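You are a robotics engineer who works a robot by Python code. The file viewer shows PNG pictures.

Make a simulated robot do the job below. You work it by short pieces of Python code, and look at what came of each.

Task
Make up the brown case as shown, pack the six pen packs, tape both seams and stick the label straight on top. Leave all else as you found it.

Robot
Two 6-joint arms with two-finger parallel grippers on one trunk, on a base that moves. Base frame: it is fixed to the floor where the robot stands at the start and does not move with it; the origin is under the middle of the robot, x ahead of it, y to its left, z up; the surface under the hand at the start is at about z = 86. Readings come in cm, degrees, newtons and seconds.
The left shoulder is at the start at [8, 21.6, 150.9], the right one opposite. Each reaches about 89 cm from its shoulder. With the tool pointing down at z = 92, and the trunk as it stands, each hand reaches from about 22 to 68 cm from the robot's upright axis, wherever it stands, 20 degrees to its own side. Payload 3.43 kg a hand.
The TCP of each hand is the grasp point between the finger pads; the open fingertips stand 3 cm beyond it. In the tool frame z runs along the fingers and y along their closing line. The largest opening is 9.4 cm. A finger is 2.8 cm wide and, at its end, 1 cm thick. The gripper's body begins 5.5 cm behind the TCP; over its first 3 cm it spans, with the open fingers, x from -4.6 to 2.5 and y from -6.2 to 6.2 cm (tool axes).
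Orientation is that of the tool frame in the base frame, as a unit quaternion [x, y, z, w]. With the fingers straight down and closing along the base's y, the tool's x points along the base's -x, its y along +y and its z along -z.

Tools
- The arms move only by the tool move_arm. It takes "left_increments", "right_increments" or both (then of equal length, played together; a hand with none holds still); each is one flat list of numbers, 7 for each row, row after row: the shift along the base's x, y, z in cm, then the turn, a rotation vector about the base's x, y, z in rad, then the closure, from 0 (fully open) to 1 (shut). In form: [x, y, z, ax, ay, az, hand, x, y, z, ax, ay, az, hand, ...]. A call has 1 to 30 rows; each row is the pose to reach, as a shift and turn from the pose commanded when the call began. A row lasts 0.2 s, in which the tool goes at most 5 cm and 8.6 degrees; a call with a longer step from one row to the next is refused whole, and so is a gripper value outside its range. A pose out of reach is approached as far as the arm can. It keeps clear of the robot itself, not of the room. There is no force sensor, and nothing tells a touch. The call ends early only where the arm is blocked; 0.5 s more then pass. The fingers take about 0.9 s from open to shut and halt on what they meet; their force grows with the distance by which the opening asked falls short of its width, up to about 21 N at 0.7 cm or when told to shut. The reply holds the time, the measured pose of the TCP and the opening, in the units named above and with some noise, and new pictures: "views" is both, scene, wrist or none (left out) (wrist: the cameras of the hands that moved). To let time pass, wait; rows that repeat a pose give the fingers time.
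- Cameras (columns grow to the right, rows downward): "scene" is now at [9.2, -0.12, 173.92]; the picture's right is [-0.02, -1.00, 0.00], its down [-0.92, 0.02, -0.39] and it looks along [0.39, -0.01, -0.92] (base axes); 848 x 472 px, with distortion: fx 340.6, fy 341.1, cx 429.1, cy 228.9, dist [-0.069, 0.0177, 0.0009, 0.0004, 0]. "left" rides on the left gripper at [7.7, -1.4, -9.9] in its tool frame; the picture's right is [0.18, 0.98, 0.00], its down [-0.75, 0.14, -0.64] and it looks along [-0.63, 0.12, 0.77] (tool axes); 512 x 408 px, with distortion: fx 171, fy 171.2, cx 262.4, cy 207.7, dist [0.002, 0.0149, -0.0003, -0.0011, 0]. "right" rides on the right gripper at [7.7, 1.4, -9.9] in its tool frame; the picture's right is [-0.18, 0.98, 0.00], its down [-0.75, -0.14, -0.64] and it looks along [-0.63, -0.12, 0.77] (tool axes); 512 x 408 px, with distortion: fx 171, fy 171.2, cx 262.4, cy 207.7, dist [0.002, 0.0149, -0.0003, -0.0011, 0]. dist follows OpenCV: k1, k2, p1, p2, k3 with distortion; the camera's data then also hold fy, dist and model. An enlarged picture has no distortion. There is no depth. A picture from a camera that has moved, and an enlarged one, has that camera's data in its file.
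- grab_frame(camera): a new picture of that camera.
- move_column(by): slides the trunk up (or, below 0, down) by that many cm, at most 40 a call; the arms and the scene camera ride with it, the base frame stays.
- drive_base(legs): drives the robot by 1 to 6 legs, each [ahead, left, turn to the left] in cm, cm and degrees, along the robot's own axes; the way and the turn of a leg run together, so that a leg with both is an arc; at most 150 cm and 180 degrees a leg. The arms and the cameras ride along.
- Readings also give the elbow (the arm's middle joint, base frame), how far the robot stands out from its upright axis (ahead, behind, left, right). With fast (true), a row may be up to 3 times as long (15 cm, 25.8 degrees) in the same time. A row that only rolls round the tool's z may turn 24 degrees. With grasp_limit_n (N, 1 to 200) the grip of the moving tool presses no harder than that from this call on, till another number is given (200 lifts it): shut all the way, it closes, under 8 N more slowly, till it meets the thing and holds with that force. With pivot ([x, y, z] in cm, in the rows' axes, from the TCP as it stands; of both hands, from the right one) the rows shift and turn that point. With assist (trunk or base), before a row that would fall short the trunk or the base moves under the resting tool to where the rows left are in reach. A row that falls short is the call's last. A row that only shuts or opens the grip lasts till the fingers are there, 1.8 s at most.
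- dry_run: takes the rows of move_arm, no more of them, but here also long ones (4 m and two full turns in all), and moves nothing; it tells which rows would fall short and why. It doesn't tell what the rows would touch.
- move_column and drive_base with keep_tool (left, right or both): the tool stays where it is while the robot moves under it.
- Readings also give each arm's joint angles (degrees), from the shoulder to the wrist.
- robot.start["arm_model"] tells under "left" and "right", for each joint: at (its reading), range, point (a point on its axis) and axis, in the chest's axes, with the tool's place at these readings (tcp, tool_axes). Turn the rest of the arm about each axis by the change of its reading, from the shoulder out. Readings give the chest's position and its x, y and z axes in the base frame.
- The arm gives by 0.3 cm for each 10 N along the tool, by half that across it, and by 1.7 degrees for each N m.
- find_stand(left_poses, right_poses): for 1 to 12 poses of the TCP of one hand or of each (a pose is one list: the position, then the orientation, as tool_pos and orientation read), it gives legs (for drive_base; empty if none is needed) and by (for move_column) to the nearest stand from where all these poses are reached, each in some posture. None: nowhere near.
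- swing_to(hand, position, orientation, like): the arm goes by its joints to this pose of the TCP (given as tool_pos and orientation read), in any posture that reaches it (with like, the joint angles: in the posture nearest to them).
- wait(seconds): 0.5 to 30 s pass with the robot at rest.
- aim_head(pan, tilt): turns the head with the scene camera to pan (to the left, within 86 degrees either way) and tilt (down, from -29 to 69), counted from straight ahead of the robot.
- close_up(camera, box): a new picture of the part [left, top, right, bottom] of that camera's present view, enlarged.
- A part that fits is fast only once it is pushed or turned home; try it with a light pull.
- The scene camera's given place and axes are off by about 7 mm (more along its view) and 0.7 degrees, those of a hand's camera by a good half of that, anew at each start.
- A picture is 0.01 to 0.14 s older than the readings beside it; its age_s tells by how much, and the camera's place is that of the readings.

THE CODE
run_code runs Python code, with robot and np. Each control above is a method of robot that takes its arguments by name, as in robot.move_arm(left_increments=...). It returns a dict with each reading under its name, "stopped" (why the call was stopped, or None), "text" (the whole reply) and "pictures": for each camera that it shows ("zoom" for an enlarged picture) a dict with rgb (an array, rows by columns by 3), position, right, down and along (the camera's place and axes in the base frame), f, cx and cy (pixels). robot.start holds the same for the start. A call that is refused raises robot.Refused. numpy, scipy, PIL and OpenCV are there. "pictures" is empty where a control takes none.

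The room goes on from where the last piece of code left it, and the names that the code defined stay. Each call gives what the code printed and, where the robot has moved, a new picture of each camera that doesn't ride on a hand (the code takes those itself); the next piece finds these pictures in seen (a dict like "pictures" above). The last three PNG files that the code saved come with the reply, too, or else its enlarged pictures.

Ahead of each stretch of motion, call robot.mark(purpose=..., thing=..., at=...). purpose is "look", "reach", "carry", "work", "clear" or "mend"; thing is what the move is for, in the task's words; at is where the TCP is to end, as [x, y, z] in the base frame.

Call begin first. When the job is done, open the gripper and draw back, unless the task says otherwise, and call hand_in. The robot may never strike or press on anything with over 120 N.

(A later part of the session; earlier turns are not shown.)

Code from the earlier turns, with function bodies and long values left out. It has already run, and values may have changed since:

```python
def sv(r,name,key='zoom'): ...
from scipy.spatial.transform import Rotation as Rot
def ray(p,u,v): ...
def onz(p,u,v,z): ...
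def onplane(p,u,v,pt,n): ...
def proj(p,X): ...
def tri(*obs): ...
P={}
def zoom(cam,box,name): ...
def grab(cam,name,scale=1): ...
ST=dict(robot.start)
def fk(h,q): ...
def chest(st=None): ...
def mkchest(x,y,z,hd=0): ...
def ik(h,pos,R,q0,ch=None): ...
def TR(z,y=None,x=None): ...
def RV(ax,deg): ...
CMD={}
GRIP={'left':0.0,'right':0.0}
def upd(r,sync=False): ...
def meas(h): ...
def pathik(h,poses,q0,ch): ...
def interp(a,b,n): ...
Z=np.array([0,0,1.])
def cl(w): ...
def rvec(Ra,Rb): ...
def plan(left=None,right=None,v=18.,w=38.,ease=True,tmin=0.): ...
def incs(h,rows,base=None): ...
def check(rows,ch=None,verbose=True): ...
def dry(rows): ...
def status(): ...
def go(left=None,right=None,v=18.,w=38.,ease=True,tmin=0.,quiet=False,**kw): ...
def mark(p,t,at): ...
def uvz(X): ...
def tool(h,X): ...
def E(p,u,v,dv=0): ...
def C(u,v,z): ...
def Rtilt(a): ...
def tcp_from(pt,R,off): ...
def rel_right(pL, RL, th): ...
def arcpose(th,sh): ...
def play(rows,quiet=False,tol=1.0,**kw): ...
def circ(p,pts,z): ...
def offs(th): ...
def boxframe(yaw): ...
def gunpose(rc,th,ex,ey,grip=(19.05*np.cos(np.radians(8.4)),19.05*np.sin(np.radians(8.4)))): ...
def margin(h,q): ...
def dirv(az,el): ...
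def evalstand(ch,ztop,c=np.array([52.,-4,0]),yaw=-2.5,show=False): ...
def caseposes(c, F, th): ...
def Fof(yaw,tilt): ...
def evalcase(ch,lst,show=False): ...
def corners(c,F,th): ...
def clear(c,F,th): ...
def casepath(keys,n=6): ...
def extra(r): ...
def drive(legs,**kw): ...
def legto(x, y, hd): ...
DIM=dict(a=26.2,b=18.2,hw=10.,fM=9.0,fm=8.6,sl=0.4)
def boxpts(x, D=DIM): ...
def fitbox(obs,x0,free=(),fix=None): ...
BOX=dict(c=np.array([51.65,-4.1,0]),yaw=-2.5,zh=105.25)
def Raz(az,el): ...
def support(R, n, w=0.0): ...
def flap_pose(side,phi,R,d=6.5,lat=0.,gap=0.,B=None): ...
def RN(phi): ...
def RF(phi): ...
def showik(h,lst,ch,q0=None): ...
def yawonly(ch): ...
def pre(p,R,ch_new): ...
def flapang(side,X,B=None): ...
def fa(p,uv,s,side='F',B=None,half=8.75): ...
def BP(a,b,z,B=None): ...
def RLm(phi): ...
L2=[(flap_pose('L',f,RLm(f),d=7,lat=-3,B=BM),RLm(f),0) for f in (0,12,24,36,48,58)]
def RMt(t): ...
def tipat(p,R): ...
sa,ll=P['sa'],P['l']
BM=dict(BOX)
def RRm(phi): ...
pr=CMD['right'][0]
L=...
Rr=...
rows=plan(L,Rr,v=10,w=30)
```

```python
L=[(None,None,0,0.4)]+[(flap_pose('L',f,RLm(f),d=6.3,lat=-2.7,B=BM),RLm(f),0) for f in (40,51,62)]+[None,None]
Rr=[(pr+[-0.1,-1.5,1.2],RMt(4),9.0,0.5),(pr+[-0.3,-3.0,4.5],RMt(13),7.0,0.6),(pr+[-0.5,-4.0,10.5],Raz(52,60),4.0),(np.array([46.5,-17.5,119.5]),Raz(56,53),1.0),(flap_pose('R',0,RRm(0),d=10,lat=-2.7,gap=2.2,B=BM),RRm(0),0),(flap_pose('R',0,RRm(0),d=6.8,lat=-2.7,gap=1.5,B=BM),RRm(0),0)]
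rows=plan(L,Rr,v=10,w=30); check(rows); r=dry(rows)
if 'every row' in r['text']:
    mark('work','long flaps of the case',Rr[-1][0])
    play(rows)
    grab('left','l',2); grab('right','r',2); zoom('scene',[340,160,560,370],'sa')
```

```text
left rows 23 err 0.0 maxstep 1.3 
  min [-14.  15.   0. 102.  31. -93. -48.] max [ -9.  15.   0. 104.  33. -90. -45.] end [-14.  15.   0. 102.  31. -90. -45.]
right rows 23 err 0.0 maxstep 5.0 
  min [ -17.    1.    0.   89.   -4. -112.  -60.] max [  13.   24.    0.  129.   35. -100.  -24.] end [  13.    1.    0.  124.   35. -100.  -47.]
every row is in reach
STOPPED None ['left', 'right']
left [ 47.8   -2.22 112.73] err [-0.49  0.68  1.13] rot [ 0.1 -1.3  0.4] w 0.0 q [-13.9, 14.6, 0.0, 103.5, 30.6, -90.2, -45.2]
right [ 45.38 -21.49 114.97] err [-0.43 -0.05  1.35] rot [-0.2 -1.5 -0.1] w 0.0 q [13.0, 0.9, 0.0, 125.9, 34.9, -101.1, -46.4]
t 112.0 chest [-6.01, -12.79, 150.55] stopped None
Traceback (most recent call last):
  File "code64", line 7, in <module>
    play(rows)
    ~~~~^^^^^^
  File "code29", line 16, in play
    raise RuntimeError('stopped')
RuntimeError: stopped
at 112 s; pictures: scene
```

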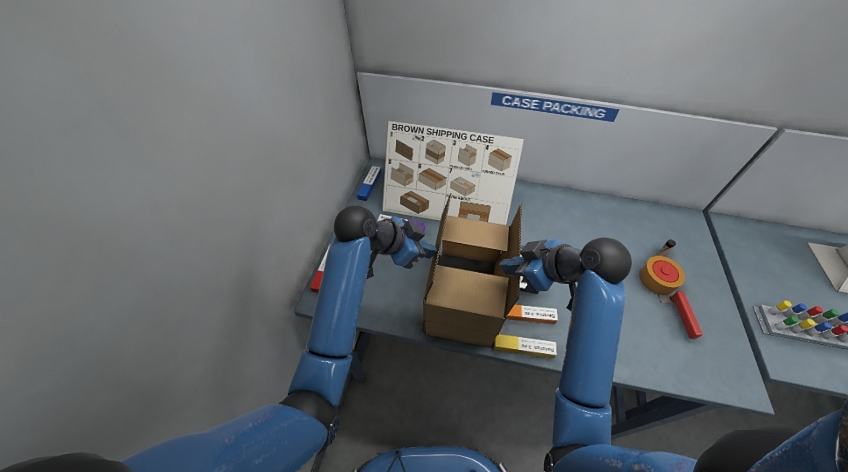

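```python
print(ST['chest axes'],ST['robot x, y, heading'])
grab('left','l',2); grab('right','r',2); zoom('scene',[380,180,590,370],'sa')
```

```text
[[0.9779, 0.209, 0.0037], [-0.209, 0.9779, -0.0035], [-0.0044, 0.0026, 1.0]] [-5.21, -13.14, 12.2]
at 112 s; pictures: l.png, r.png, sa.png
```

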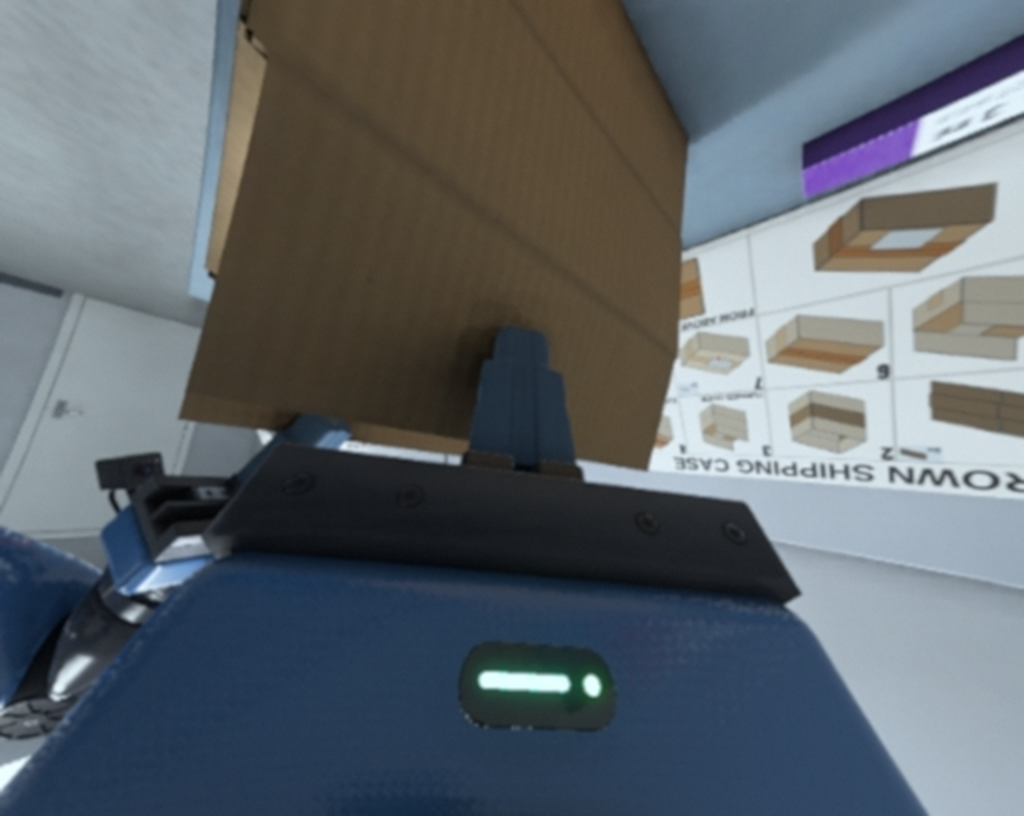

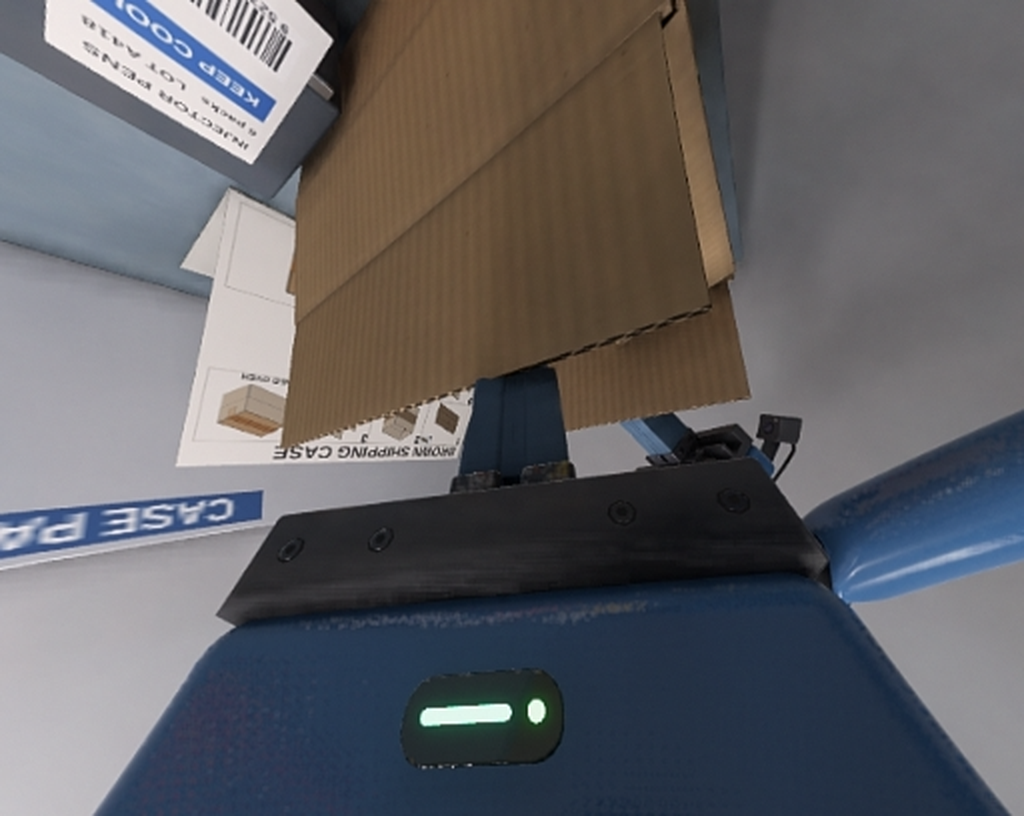

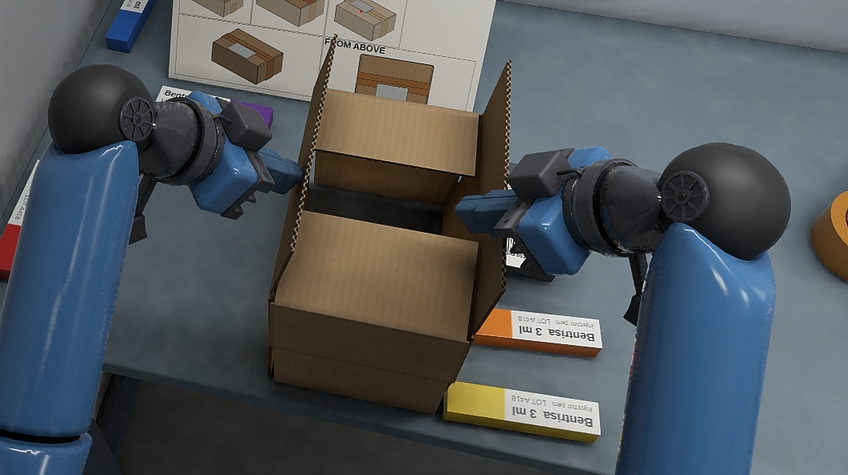

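```python
for h in CMD: CMD[h]=(rows[h][-1][0].copy(),rows[h][-1][1].copy())
sa,ll,rr=P['sa'],P['l'],P['r']
print('NR tip',tri((sa,503,291),(rr,709/2,308/2)),'FR tip',tri((sa,510,60),(rr,282/2,446/2)))
print('NL tip',tri((sa,292,251),(rr,750/2,397/2),(ll,180/2,417/2)),'FL tip',tri((sa,336,36),(ll,648/2,470/2)))
print('NL hinge',tri((sa,271,301),(rr,733/2,277/2),(ll,262/2,50/2)),'NR hinge',tri((sa,470,340),(rr,672/2,10/2),(ll,210/2,272/2)))
mark('mend','long flaps of the case',CMD['right'][0]+[0,-3,4.5])
go(left=[(CMD['left'][0]+[0,0.5,0.7],None,0)],right=[(CMD['right'][0]+[-0.3,-1.5,4.0],None,0)],v=6,tol=1.5)
zoom('scene',[380,180,590,370],'sb'); grab('right','r',2); grab('left','l',2)
```

```text
NR tip (array([ 38.58, -22.98, 114.17]), [0.14, 0.14]) FR tip (array([ 64.17, -23.33, 114.1 ]), [0.02, 0.02])
NL tip (array([ 39.16,  -5.66, 114.3 ]), [0.17, 0.28, 0.29]) FL tip (array([ 64.66,  -5.79, 113.89]), [0.05, 0.05])
NL hinge (array([ 38.91,  -3.78, 105.03]), [0.21, 0.11, 0.12]) NR hinge (array([ 38.27, -21.87, 104.78]), [0.17, 0.21, 0.11])
left [ 48.1   -2.04 112.74] err [-0.19  0.36  0.44] rot [ 0.4 -0.7  0.1] w 0.0 q [-13.6, 15.0, 0.0, 103.8, 30.7, -91.4, -45.2]
right [ 45.36 -22.96 117.63] err [-0.15 -0.02  0.01] rot [ 0.2 -0.4  0. ] w 0.0 q [15.6, 3.7, 0.0, 129.0, 37.4, -107.6, -43.8]
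t 114.3 chest [-5.52, -12.93, 150.35] stopped None
at 114 s; pictures: scene, sb.png, r.png, l.png
```

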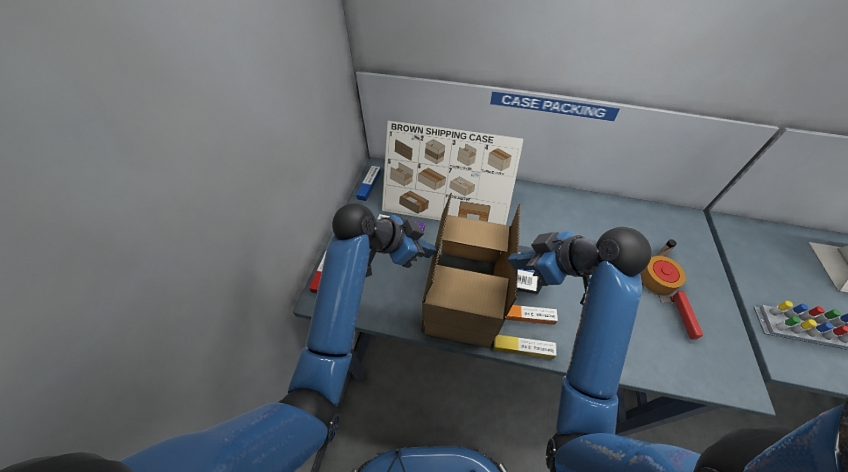

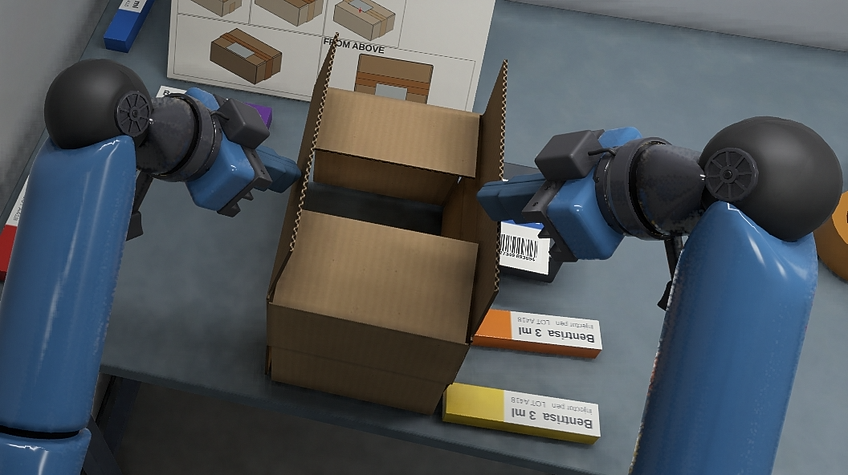

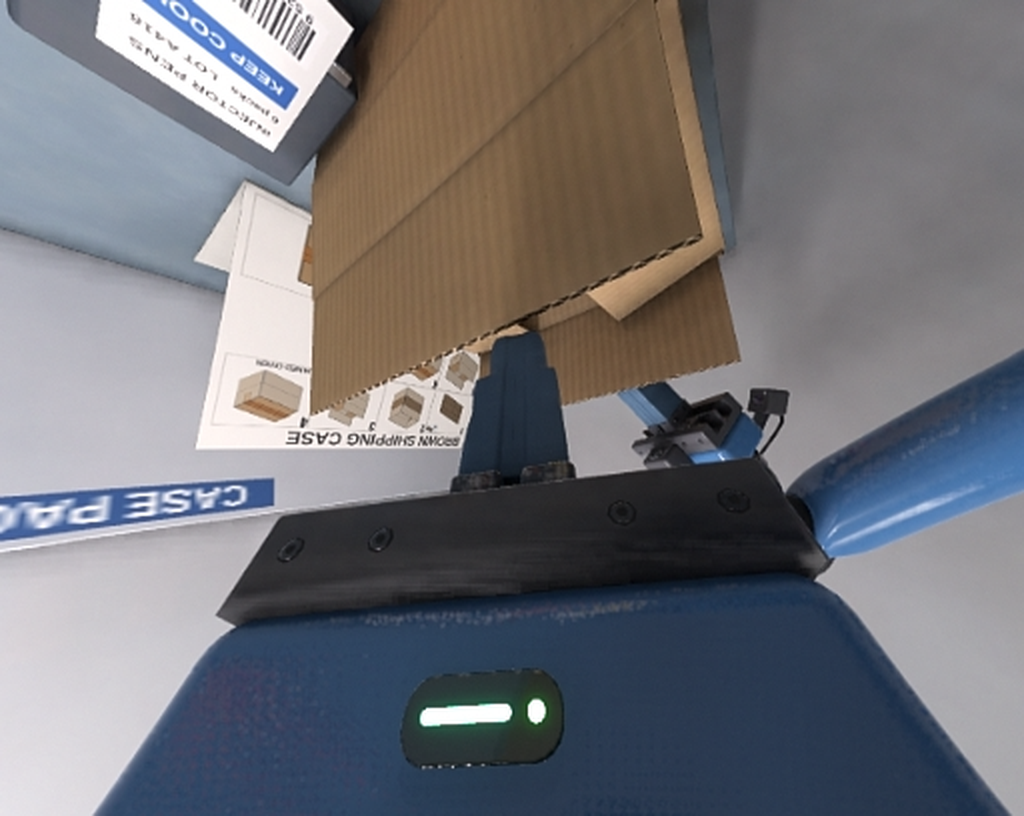

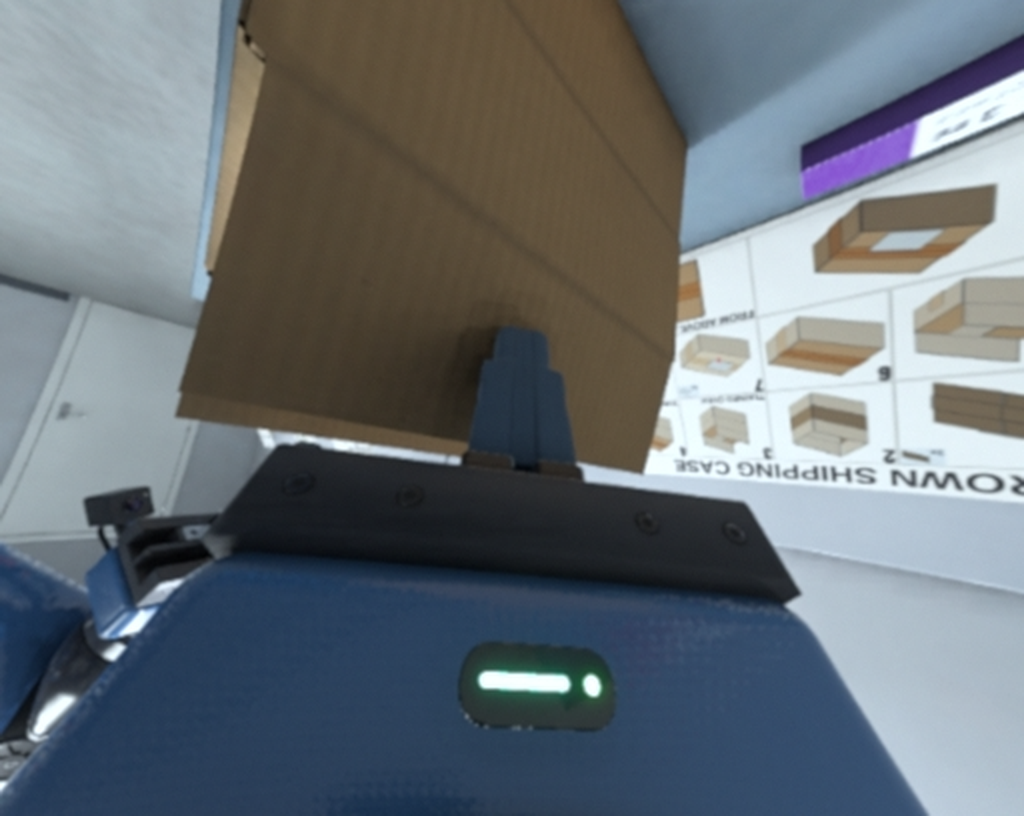

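```python
BOX.update(c=np.array([51.6,-12.8,0]),yaw=-0.8); BM=dict(BOX); BM['zh']=105.4
ex,ey=boxframe(BOX['yaw'])
def pinch_pose(side,phi,el=20,d=6.2,inset=-0.3,B=None,up=0.):
    B=B or BM; ex,ey=boxframe(B['yaw']); s=1 if side=='L' else -1
    H=B['c']+ey*s*DIM['b']/2+Z*(B['zh']+up)-ex*(12.75-inset)
    Rm=RV(ex,s*phi); R0=Raz(B['yaw'],el)
    return H+Rm@(Z*d),Rm@R0
def hold_pose(s,a,z,t,lat=3.3):
    ex,ey=boxframe(BOX['yaw']); R=RV(ey,-t)@TR(-Z-ey*s*0.06,x=ey*s); return tipat(BP(a,s*lat,z),R),R
def ikm(h,lst,ch,q0,show=False):
    q=q0;m=99;j1=[]
    for p,R in lst:
        q,e=ik(h,p,R,q,ch); m=min(m,margin(h,q)-20*e,q[0]+58 if True else 99)
        if show: print(h,q.round(),round(e,2))
    return round(float(m),1)
res=[]
for role in('L','R'):
 for hd in (-6,0,6,12):
  for bx in (-12,-8,-5):
    for by in (-8,-13,-18,-24):
        ch=mkchest(bx,by,150.4,hd); ph,hh=('left','right') if role=='L' else('right','left'); s=-1 if role=='L' else 1
        a=ikm(ph,[pinch_pose(role,f) for f in(0,25,55)],ch,[-30,0,0,120,50*(-s)*-1,-60,0])
        b=ikm(hh,[hold_pose(s,0,z,t) for z,t in((110.5,5),(104.7,0))],ch,[-10,30,0,80,0,-105,-60*(-s)])
        res.append((min(a,b),a,b,role,hd,bx,by))
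res.sort(reverse=True); print(*res[:14],sep='\n'); print([r for r in res if r[4:]==(12,-5,-13)])
```

```text
(15.2, 21.2, 15.2, 'R', 12, -12, -13)
(14.4, 24.8, 14.4, 'L', 0, -12, -24)
(14.1, 23.0, 14.1, 'L', -6, -12, -18)
(13.9, 23.2, 13.9, 'R', 6, -12, -8)
(12.6, 15.4, 12.6, 'R', 12, -12, -18)
(12.3, 18.0, 12.3, 'L', -6, -8, -24)
(11.6, 16.9, 11.6, 'R', 12, -8, -8)
(10.9, 18.3, 10.9, 'L', -6, -12, -13)
(10.8, 16.6, 10.8, 'R', 6, -12, -13)
(10.2, 26.3, 10.2, 'L', 6, -12, -24)
(10.1, 10.1, 10.6, 'R', 12, -12, -24)
(9.9, 21.0, 9.9, 'L', 0, -12, -18)
(9.8, 19.0, 9.8, 'R', 0, -12, -8)
(8.7, 12.4, 8.7, 'L', -6, -12, -8)
[(4.7, 8.9, 4.7, 'R', 12, -5, -13), (-43.7, -2.6, -43.7, 'L', 12, -5, -13)]
at 114 s; pictures: none, as the robot has not moved
```

```python
mark('mend','long flaps of the case',CMD['left'][0]+[0,3.5,5])
go(left=[(CMD['left'][0]+[0,2.2,1.0],None,0),(CMD['left'][0]+[0.5,3.5,5.5],Raz(-52,52),0)],v=7,quiet=True)
drive([legto(-11.5,-13.5,12)])
zoom('scene',[380,170,590,360],'sa'); grab('right','r',2); grab('left','l',2)
```

```text
left [ 41.9    0.58 118.22] err [ 0.02 -0.02  0.26] rot [ 0.1 -0.4 -0.1] w 0.0 q [-10.2, 19.4, 0.0, 108.5, 30.4, -101.1, -41.0]
right [ 38.57 -23.48 118.03] err [ 0.01 -0.04  0.29] rot [ 0.2 -0.4 -0.2] w 0.0 q [15.6, 3.7, 0.0, 129.0, 37.4, -107.6, -43.8]
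t 117.7 chest [-12.45, -13.52, 150.27] stopped None
[-11.39, -13.52, 12.0]
at 118 s; pictures: scene, sa.png, r.png, l.png
```

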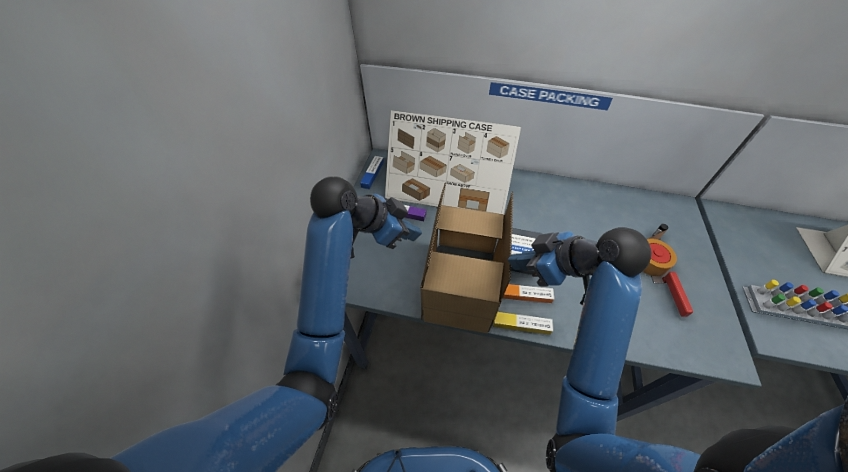

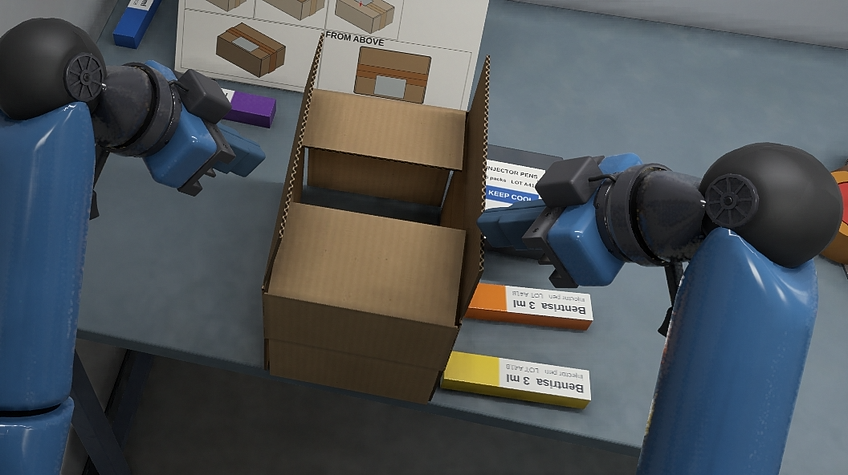

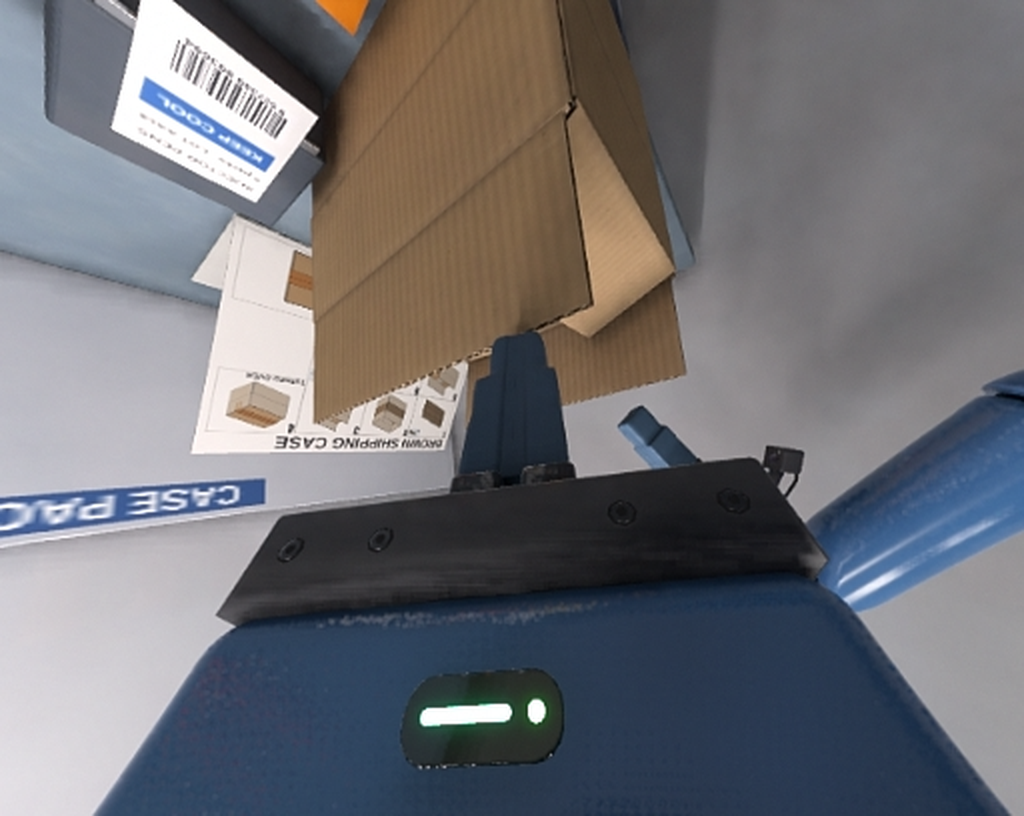

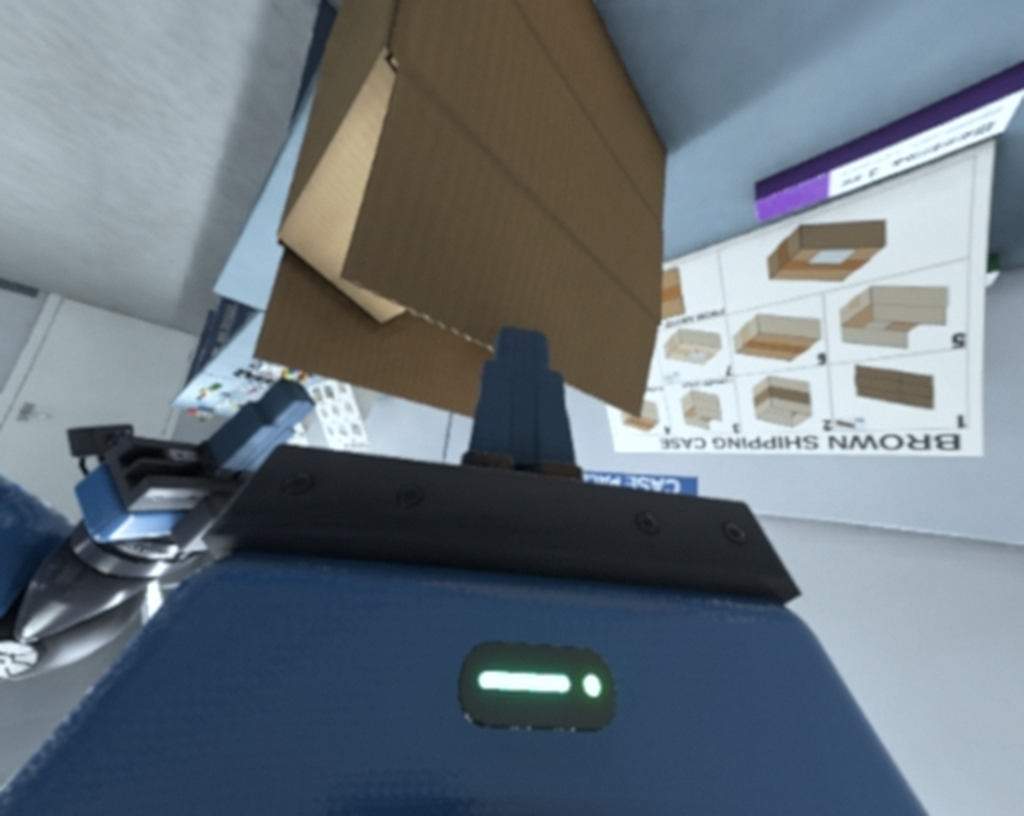

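```python
sa,ll,rr=P['sa'],P['l'],P['r']
def t3(n,s=None,l=None,r=None,show=True):
    o=[]
    if s: o.append((sa,*s))
    if l: o.append((ll,l[0]/2,l[1]/2))
    if r: o.append((rr,r[0]/2,r[1]/2))
    X,e=tri(*o)
    if show: print(n,X,e)
    return X
t3('NR tip',(482,271),(255,357),(592,305)); t3('FR tip',(488,56),None,(316,425)); t3('NL tip',(280,237),(342,275),(685,373)); t3('FL tip',(322,32),(643,417))
t3('NL hinge',(265,291),(391,60),(675,272)); t3('NR hinge',(457,325),(280,243),(572,106)); t3('near minor L',(291,203),None,(588,338)); t3('near minor R',(465,230),(381,323))
print(onplane(sa,302,144,BOX['c']+ey*8.75,ey),onplane(sa,463,170,BOX['c']-ey*8.75,ey),onplane(sa,314,88,BOX['c']+ey*8.75,ey),onplane(sa,466,110,BOX['c']-ey*8.75,ey))
print(ST['chest axes'])
```

```text
NR tip [ 36.09 -21.82 114.16] [0.13, 0.22, 0.23]
FR tip [ 61.21 -21.86 114.59] [0.06, 0.06]
NL tip [ 36.52  -4.66 113.98] [0.03, 0.2, 0.18]
FL tip [ 62.47  -4.61 113.82] [0.04, 0.04]
NL hinge [ 36.11  -3.27 104.89] [0.07, 0.01, 0.08]
NR hinge [ 35.71 -21.33 104.97] [0.12, 0.07, 0.19]
near minor L [ 44.35  -4.42 108.25] [0.18, 0.18]
near minor R [ 44.03 -21.27 107.92] [0.1, 0.1]
[ 53.2   -4.07 106.23] [ 56.04 -21.61 101.94] [ 60.9   -4.18 106.73] [ 65.86 -21.75 100.88]
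[[0.9783, 0.2073, 0.0053], [-0.2073, 0.9783, -0.0006], [-0.0053, -0.0005, 1.0]]
at 118 s; pictures: none, as the robot has not moved
```

```python
print('yellow',onz(sa,590,393,88.8),onz(sa,590,371,88.8),onz(sa,452,351,88.8),'orange',onz(sa,591,316,88.8),onz(sa,590,295,88.8))
print('edge',onz(sa,200,357,86.05),onz(sa,500,418,86.05))
print('box bottom',onz(sa,268,370,86.45),onz(sa,428,404,86.45),onz(sa,432,400,86.05))
sb=P['sb']; print('before: box bottom',onz(sb,271,381,86.45),onz(sb,434,415,86.45),'yellow',onz(sb,599,426,88.8),onz(sb,599,403,88.8))
zoom('scene',[410,280,520,345],'sc')
```

```text
yellow [ 38.57 -38.03  88.8 ] [ 41.11 -38.17  88.8 ] [ 40.87 -23.21  88.8 ] orange [ 47.9  -38.63  88.8 ] [ 50.63 -38.66  88.8 ]
edge [36.53  4.64 86.05] [ 35.28 -29.1   86.05]
box bottom [36.16 -3.31 86.45] [ 35.33 -21.25  86.45] [ 36.03 -21.69  86.05]
before: box bottom [38.49 -3.86 86.45] [ 37.88 -21.57  86.45] yellow [ 38.84 -38.03  88.8 ] [ 41.28 -38.16  88.8 ]
at 118 s; pictures: sc.png
```

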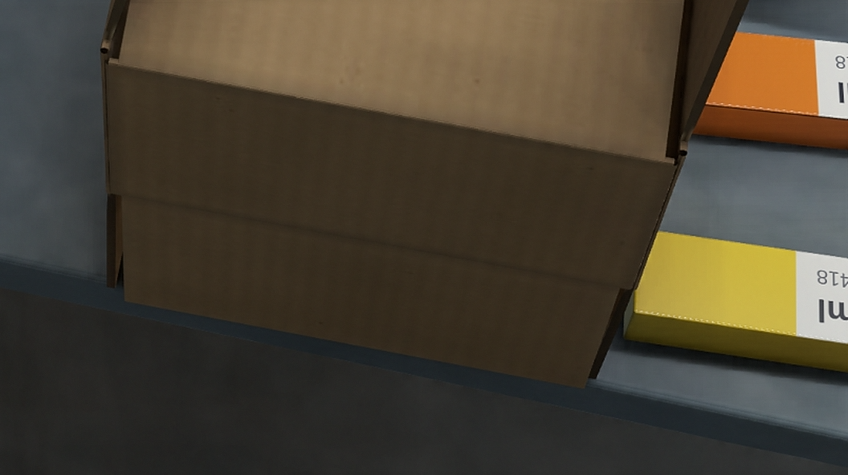

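```python
def grid(x,y,z,s=.7):
    a=[np.linspace(l,h,max(2,int((h-l)/s)+2)) for l,h in(x,y,z)]; g=np.stack(np.meshgrid(*a,indexing='ij'),-1)
    m=np.zeros(g.shape[:3],bool); m[[0,-1]]=1; m[:,[0,-1]]=1; m[:,:,[0,-1]]=1; return g[m]
def ball(c,r,n=250):
    i=np.arange(n)+.5; ph=np.arccos(1-2*i/n); th=np.pi*(1+5**.5)*i; return np.array(c)+r*np.c_[np.cos(th)*np.sin(ph),np.sin(th)*np.sin(ph),np.cos(ph)]
def handpts(h,w):
    s=1 if h=='right' else -1; o={}
    f=np.vstack([grid((-1.4,1.4),(w/2,w/2+1.03),(0,2.95),.45),grid((-1.4,1.4),(w/2,w/2+1.5),(-5.5,0))]); o['finger']=np.vstack([f,f*[1,-1,1]])
    yy=max(5.3,w/2+1.6)
    o['body']=np.vstack([grid((-2.5,2.5),(-yy,yy),(-8.5,-5.5)),grid((-2.7,2.7),(-4.8,4.8),(-12.5,-8.5)),grid((-4.6,-2.5),(-2.2,2.2),(-11,-6))])
    o['cam']=np.vstack([ball((8.6,1.55*s,-11),2.5,120),grid((3,8),(0,1.6*s) if s>0 else(-1.6,0),(-14,-11.5))])
    o['wrist']=np.vstack([ball((0,0,-14.5),4),ball((0,0,-20.5),5.2)])
    return o
def obb(c,R,hs): return (np.array(c,float),np.array(R,float),np.array(hs,float))
def sdist(X,b):
    q=np.abs((X-b[0])@b[1])-b[2]; return np.linalg.norm(np.maximum(q,0),axis=1)+np.minimum(q.max(1),0)
def flap_obb(side,phi,B=None):
    B=B or BOX; ex,ey=boxframe(B['yaw'])
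    out,half,al,L,W={'F':(ex,DIM['a']/2,ey,8.8,8.8),'N':(-ex,DIM['a']/2,ey,8.8,8.8),'L':(ey,DIM['b']/2,ex,9.1,12.8),'R':(-ey,DIM['b']/2,ex,9.1,12.8)}[side]
    f=np.radians(phi); dr=Z*np.cos(f)-out*np.sin(f); n=out*np.cos(f)+Z*np.sin(f)
    return obb(B['c']+out*half+Z*B['zh']+dr*L/2,np.stack([dr,al,n],1),[L/2,W,.17])
def box_obs(ang,B=None,solid=False):
    B=B or BOX; ex,ey=boxframe(B['yaw']); R=np.stack([ex,ey,Z],1); hz=(B['zh']-86)/2; c=B['c']+Z*(86+hz); o={}
    if solid: o['box']=obb(c,R,[13.3,9.3,hz+.5])
    else:
        for n,d,hs in(('wF',ex*13.15,[.17,9.3,hz]),('wN',-ex*13.15,[.17,9.3,hz]),('wL',ey*9.15,[13.3,.17,hz]),('wR',-ey*9.15,[13.3,.17,hz])): o[n]=obb(c+d,R,hs)
    for s,a in ang.items(): o['f'+s]=flap_obb(s,a,B)
    return o
RT=RV(Z,-2.3)
FIX={'table':obb([70.3,-32,83.5],RT,[35.3,64,2.55]),'printer':obb([62.3,-28.6,89.6],RV(Z,-4.3),[5.6,6.1,3.6]),'wall':obb([50,45,100],RV(Z,-1.5),[150,9,100]),'back':obb([115.5,-30,100],RT,[10,150,60]),
     'poster':obb([83.3,-2.8,101.8],RV(Z,-2.5)@RV([0,1,0],16),[.3,21.5,16.6])}
def clearance(rows,obs,top=6,skip=()):
    out={}
    for h,rw in rows.items():
        prev=(CMD[h][0],CMD[h][1],GRIP[h])
        for i,cur in enumerate(rw):
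            for f in(.5,1):
                p=prev[0]+(cur[0]-prev[0])*f; R=Rot.from_rotvec(rvec(prev[1],cur[1])*f).as_matrix()@prev[1]; w=9.4*(1-cur[2])
                for part,pts in HP(h,round(w*2)/2).items():
                    X=pts@R.T+p
                    for n,b in obs.items():
                        if (h,part,n) in skip: continue
                        d=float(sdist(X,b).min()); k=(h,part,n)
                        if k not in out or d<out[k][0]: out[k]=(round(d,1),i)
            prev=cur
    for k,v in sorted(out.items(),key=lambda t:t[1][0])[:top]: print('  clear',k,v)
    return out
import functools
HP=functools.lru_cache(None)(handpts)
BOX.update(c=np.array([49.05,-12.35,0]),yaw=-0.2,zh=105.1); BM=dict(BOX); BM['zh']=105.35
ex,ey=boxframe(BOX['yaw'])
for h in CMD: CMD[h]=(meas(h)[0],CMD[h][1])
pp,Rp=pinch_pose('R',-2.5,inset=-0.9)
Rr=[(CMD['right'][0]+[-2,-1,1.5],None,0),(pp-Rp[:,2]*6.5+[0,-1,1.5],Raz(12,26),3.5),(pp-Rp[:,2]*3.6,Rp,3.5),(pp,Rp,3.5)]
ph,Rh=hold_pose(1,1.5,117.5,12,lat=5)
L=[(CMD['left'][0]+[1,-0.5,2],None,0),(ph,Rh,9.4),None,None]
rows=plan(L,Rr,v=12,w=35); check(rows); r=dry(rows)
clearance(rows,{**box_obs(dict(L=8,R=-2.5,N=69,F=77)),**FIX})
print(pp)
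```

```text
left rows 15 err 0.0 maxstep 4.7 
  min [ -27.   20.    0.   77.    0. -110.  -75.] max [ -10.   44.    0.  108.   30. -102.  -39.] end [ -27.   44.    0.   77.    0. -109.  -75.]
right rows 15 err 0.0 maxstep 20.9 
  min [ -27.  -36.    0.  127.  -49. -111.  -43.] max [ 17.   4.   0. 145.  39. -45.  55.] end [-22. -26.   0. 127. -47. -45.  52.]
every row is in reach
  clear ('right', 'finger', 'fR') (0.9, 0)
  clear ('left', 'finger', 'fL') (2.3, 7)
  clear ('right', 'finger', 'fN') (3.1, 14)
  clear ('right', 'finger', 'wR') (4.4, 14)
  clear ('right', 'finger', 'wN') (4.5, 13)
  clear ('right', 'body', 'fR') (5.4, 14)
[ 35.37 -21.72 111.54]
at 118 s; pictures: scene
```

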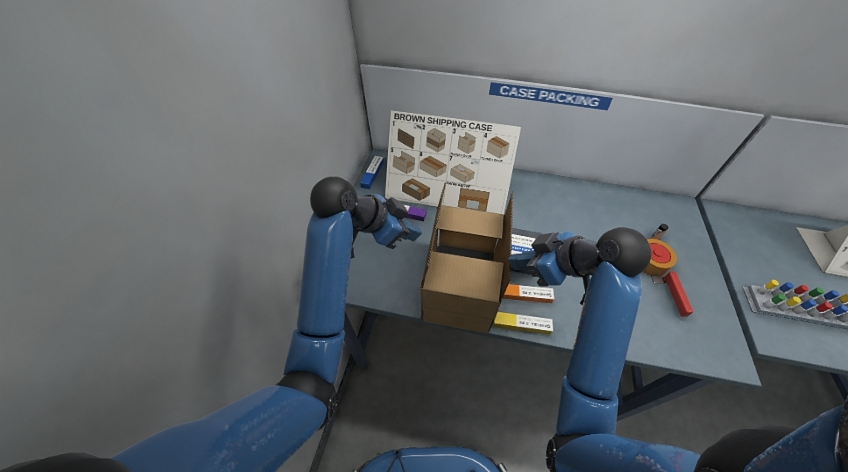

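```python
Rr=[(CMD['right'][0]+[-2,-1,1.2],Raz(48,48),0),(pp-Rp[:,2]*4.8+[0,-0.8,1.8],Raz(8,24),3.5),(pp-Rp[:,2]*3.2,Rp,3.5),(pp,Rp,3.5)]
rows=plan(L,Rr,v=9,w=26); check(rows); r=dry(rows)
clearance(rows,{**box_obs(dict(L=8,R=-2.5,N=69,F=77)),**FIX},3)
mark('reach','long flaps of the case',pp)
play(rows)
sa=zoom('scene',[380,170,590,360],'sa'); rr=grab('right','r',2); ll=grab('left','l',2)
```

```text
left rows 18 err 0.0 maxstep 3.8 
  min [ -27.   20.    0.   77.    0. -110.  -75.] max [ -10.   44.    0.  108.   30. -102.  -39.] end [ -27.   44.    0.   77.    0. -109.  -75.]
right rows 18 err 0.0 maxstep 15.3 
  min [ -27.  -33.    0.  127.  -50. -108.  -42.] max [ 16.   4.   0. 144.  37. -45.  55.] end [-22. -26.   0. 127. -47. -45.  52.]
every row is in reach
  clear ('right', 'finger', 'fR') (0.8, 0)
  clear ('left', 'finger', 'fL') (2.3, 10)
  clear ('right', 'finger', 'fN') (3.1, 17)
left [ 50.41  -7.11 120.17] err [ 0.45  0.07 -0.21] rot [-0.2  0.2 -0.1] w 9.15 q [-27.3, 43.5, 0.0, 78.2, 0.5, -109.3, -75.1]
right [ 35.89 -21.52 111.36] err [ 0.52  0.2  -0.18] rot [0.2 0.1 0.1] w 3.51 q [-22.7, -25.8, 0.0, 126.4, -47.4, -45.1, 53.2]
t 122.6 chest [-11.57, -13.46, 150.57] stopped None
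at 123 s; pictures: scene, sa.png, r.png, l.png
```

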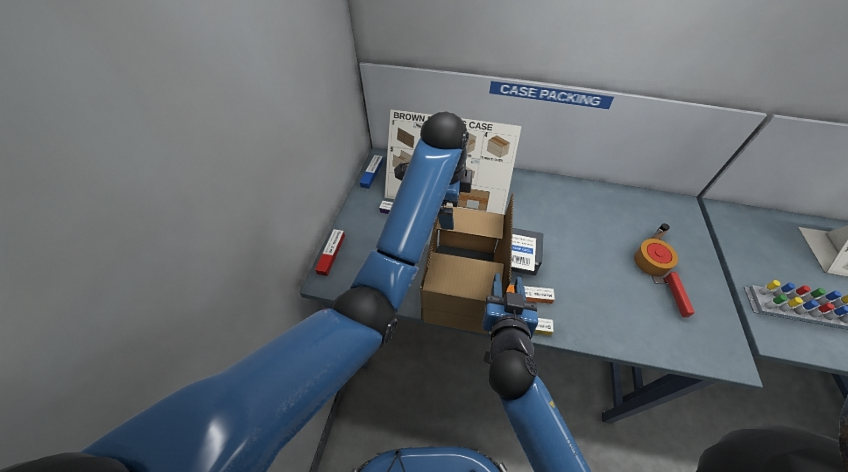

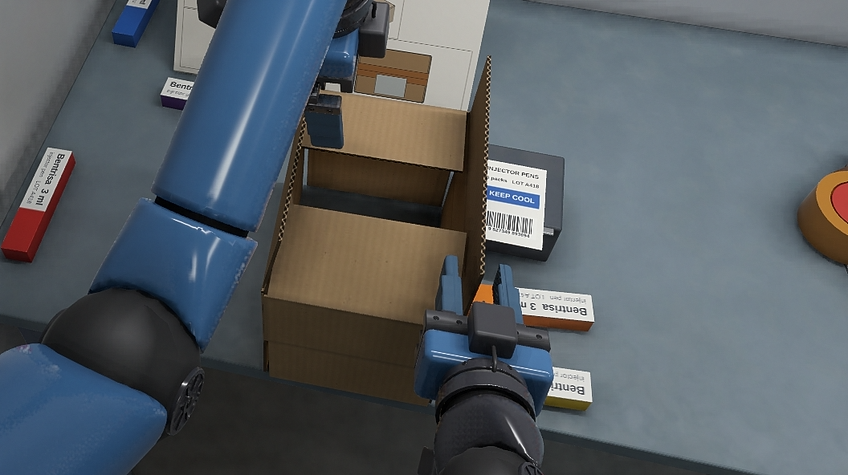

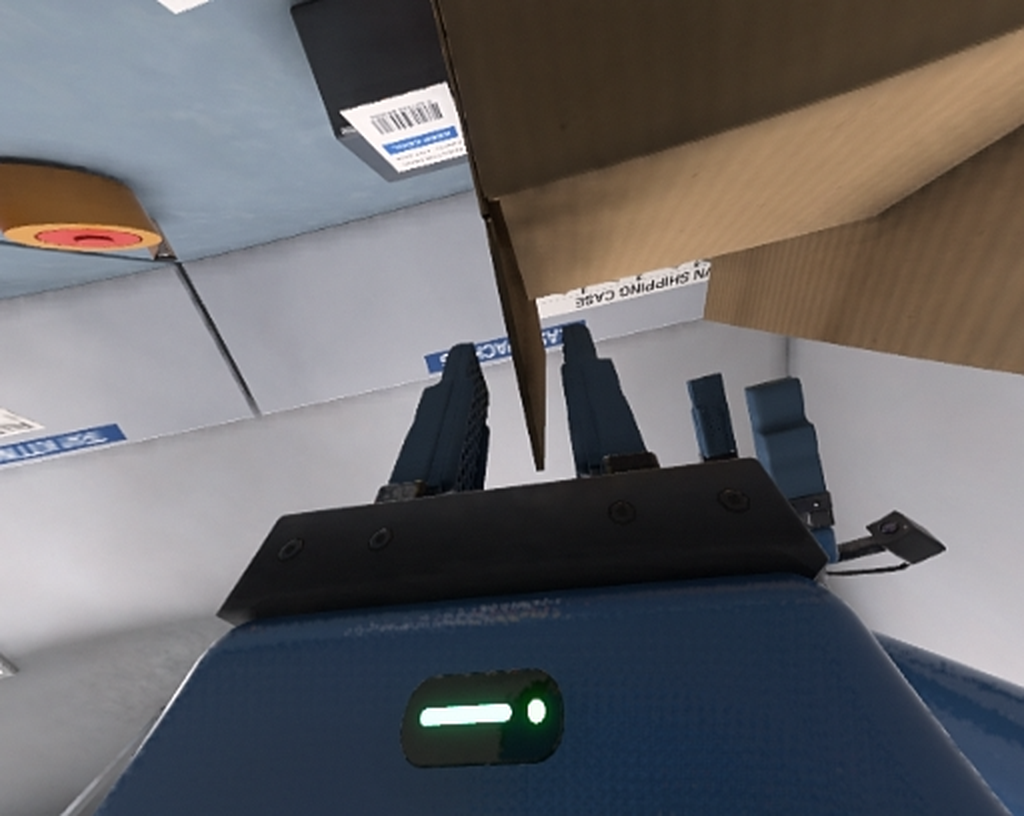

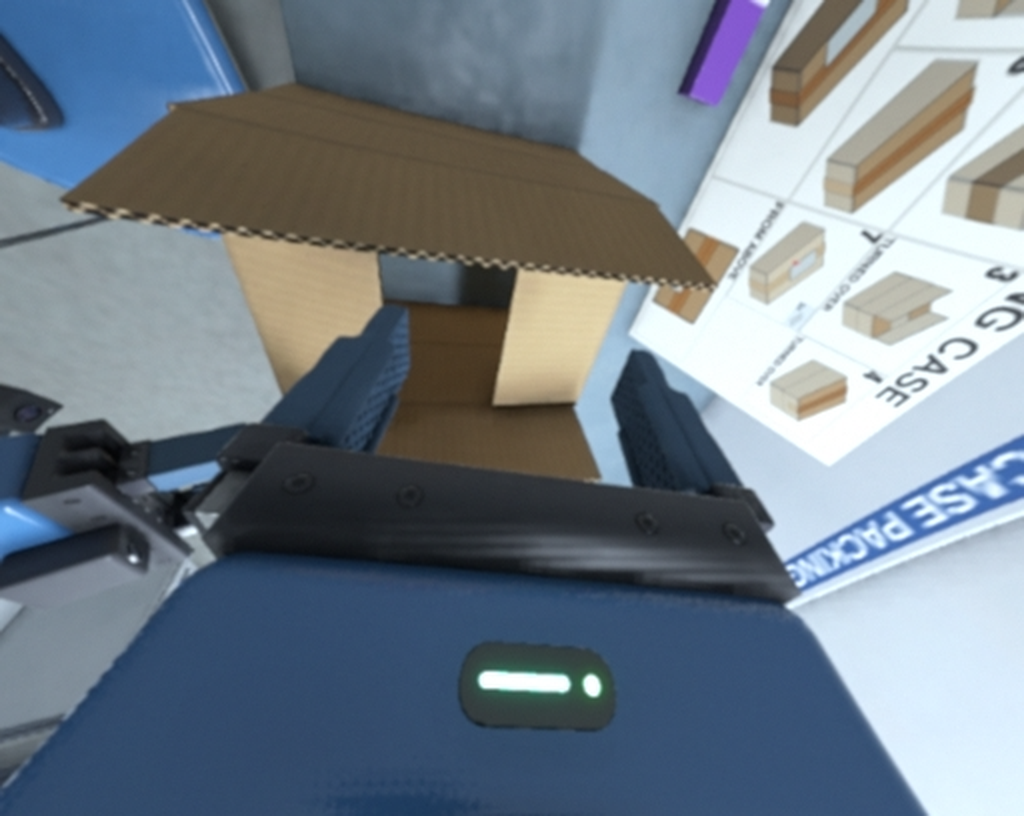

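```python
tipN=t3('NR tip',(482,275),None,(541,470)); 
hN=onplane(rr,489/2,212/2,[35.9,0,0],[1,0,0]); print('hinge',hN, onplane(rr,541/2,470/2,[36.1,0,0],[1,0,0]))
print('far tip',t3('FR tip',(489,56),(599,480),None))
for h in CMD: CMD[h]=(meas(h)[0],CMD[h][1])
yf=hN[1]+(tipN[1]-hN[1])*0.66
pg=np.array([35.3,yf,111.4]); print(pg)
go(right=[(pg,None,1.5,0.5),(pg,None,0,0.6)],v=5,quiet=True)
SH=np.array([3.2,1.5,0.05])
mark('carry','brown case',pg+SH)
go(right=[(pg+SH,None,0)],v=3.5)
sa=zoom('scene',[380,170,590,360],'sa'); rr=grab('right','r',2); ll=grab('left','l',2)
```

```text
NR tip [ 35.98 -21.72 114.22] [0.14, 0.14]
hinge [ 35.9  -21.33 105.07] [ 36.1  -21.59 114.26]
FR tip [ 61.52 -21.87 114.02] [0.19, 0.19]
far tip [ 61.52 -21.87 114.02]
[ 35.3  -21.59 111.4 ]
left [ 50.42  -7.11 120.17] err [0.01 0.   0.  ] rot [-0.2  0.2 -0.1] w 9.15 q [-27.3, 43.5, 0.0, 78.2, 0.5, -109.3, -75.1]
right [ 38.37 -20.22 111.49] err [-0.13 -0.13  0.04] rot [0. 0. 0.] w 0.3 q [-21.9, -20.9, 0.0, 123.3, -45.5, -45.9, 50.6]
t 128.1 chest [-11.56, -13.46, 150.57] stopped None
at 128 s; pictures: scene, sa.png, r.png, l.png
```

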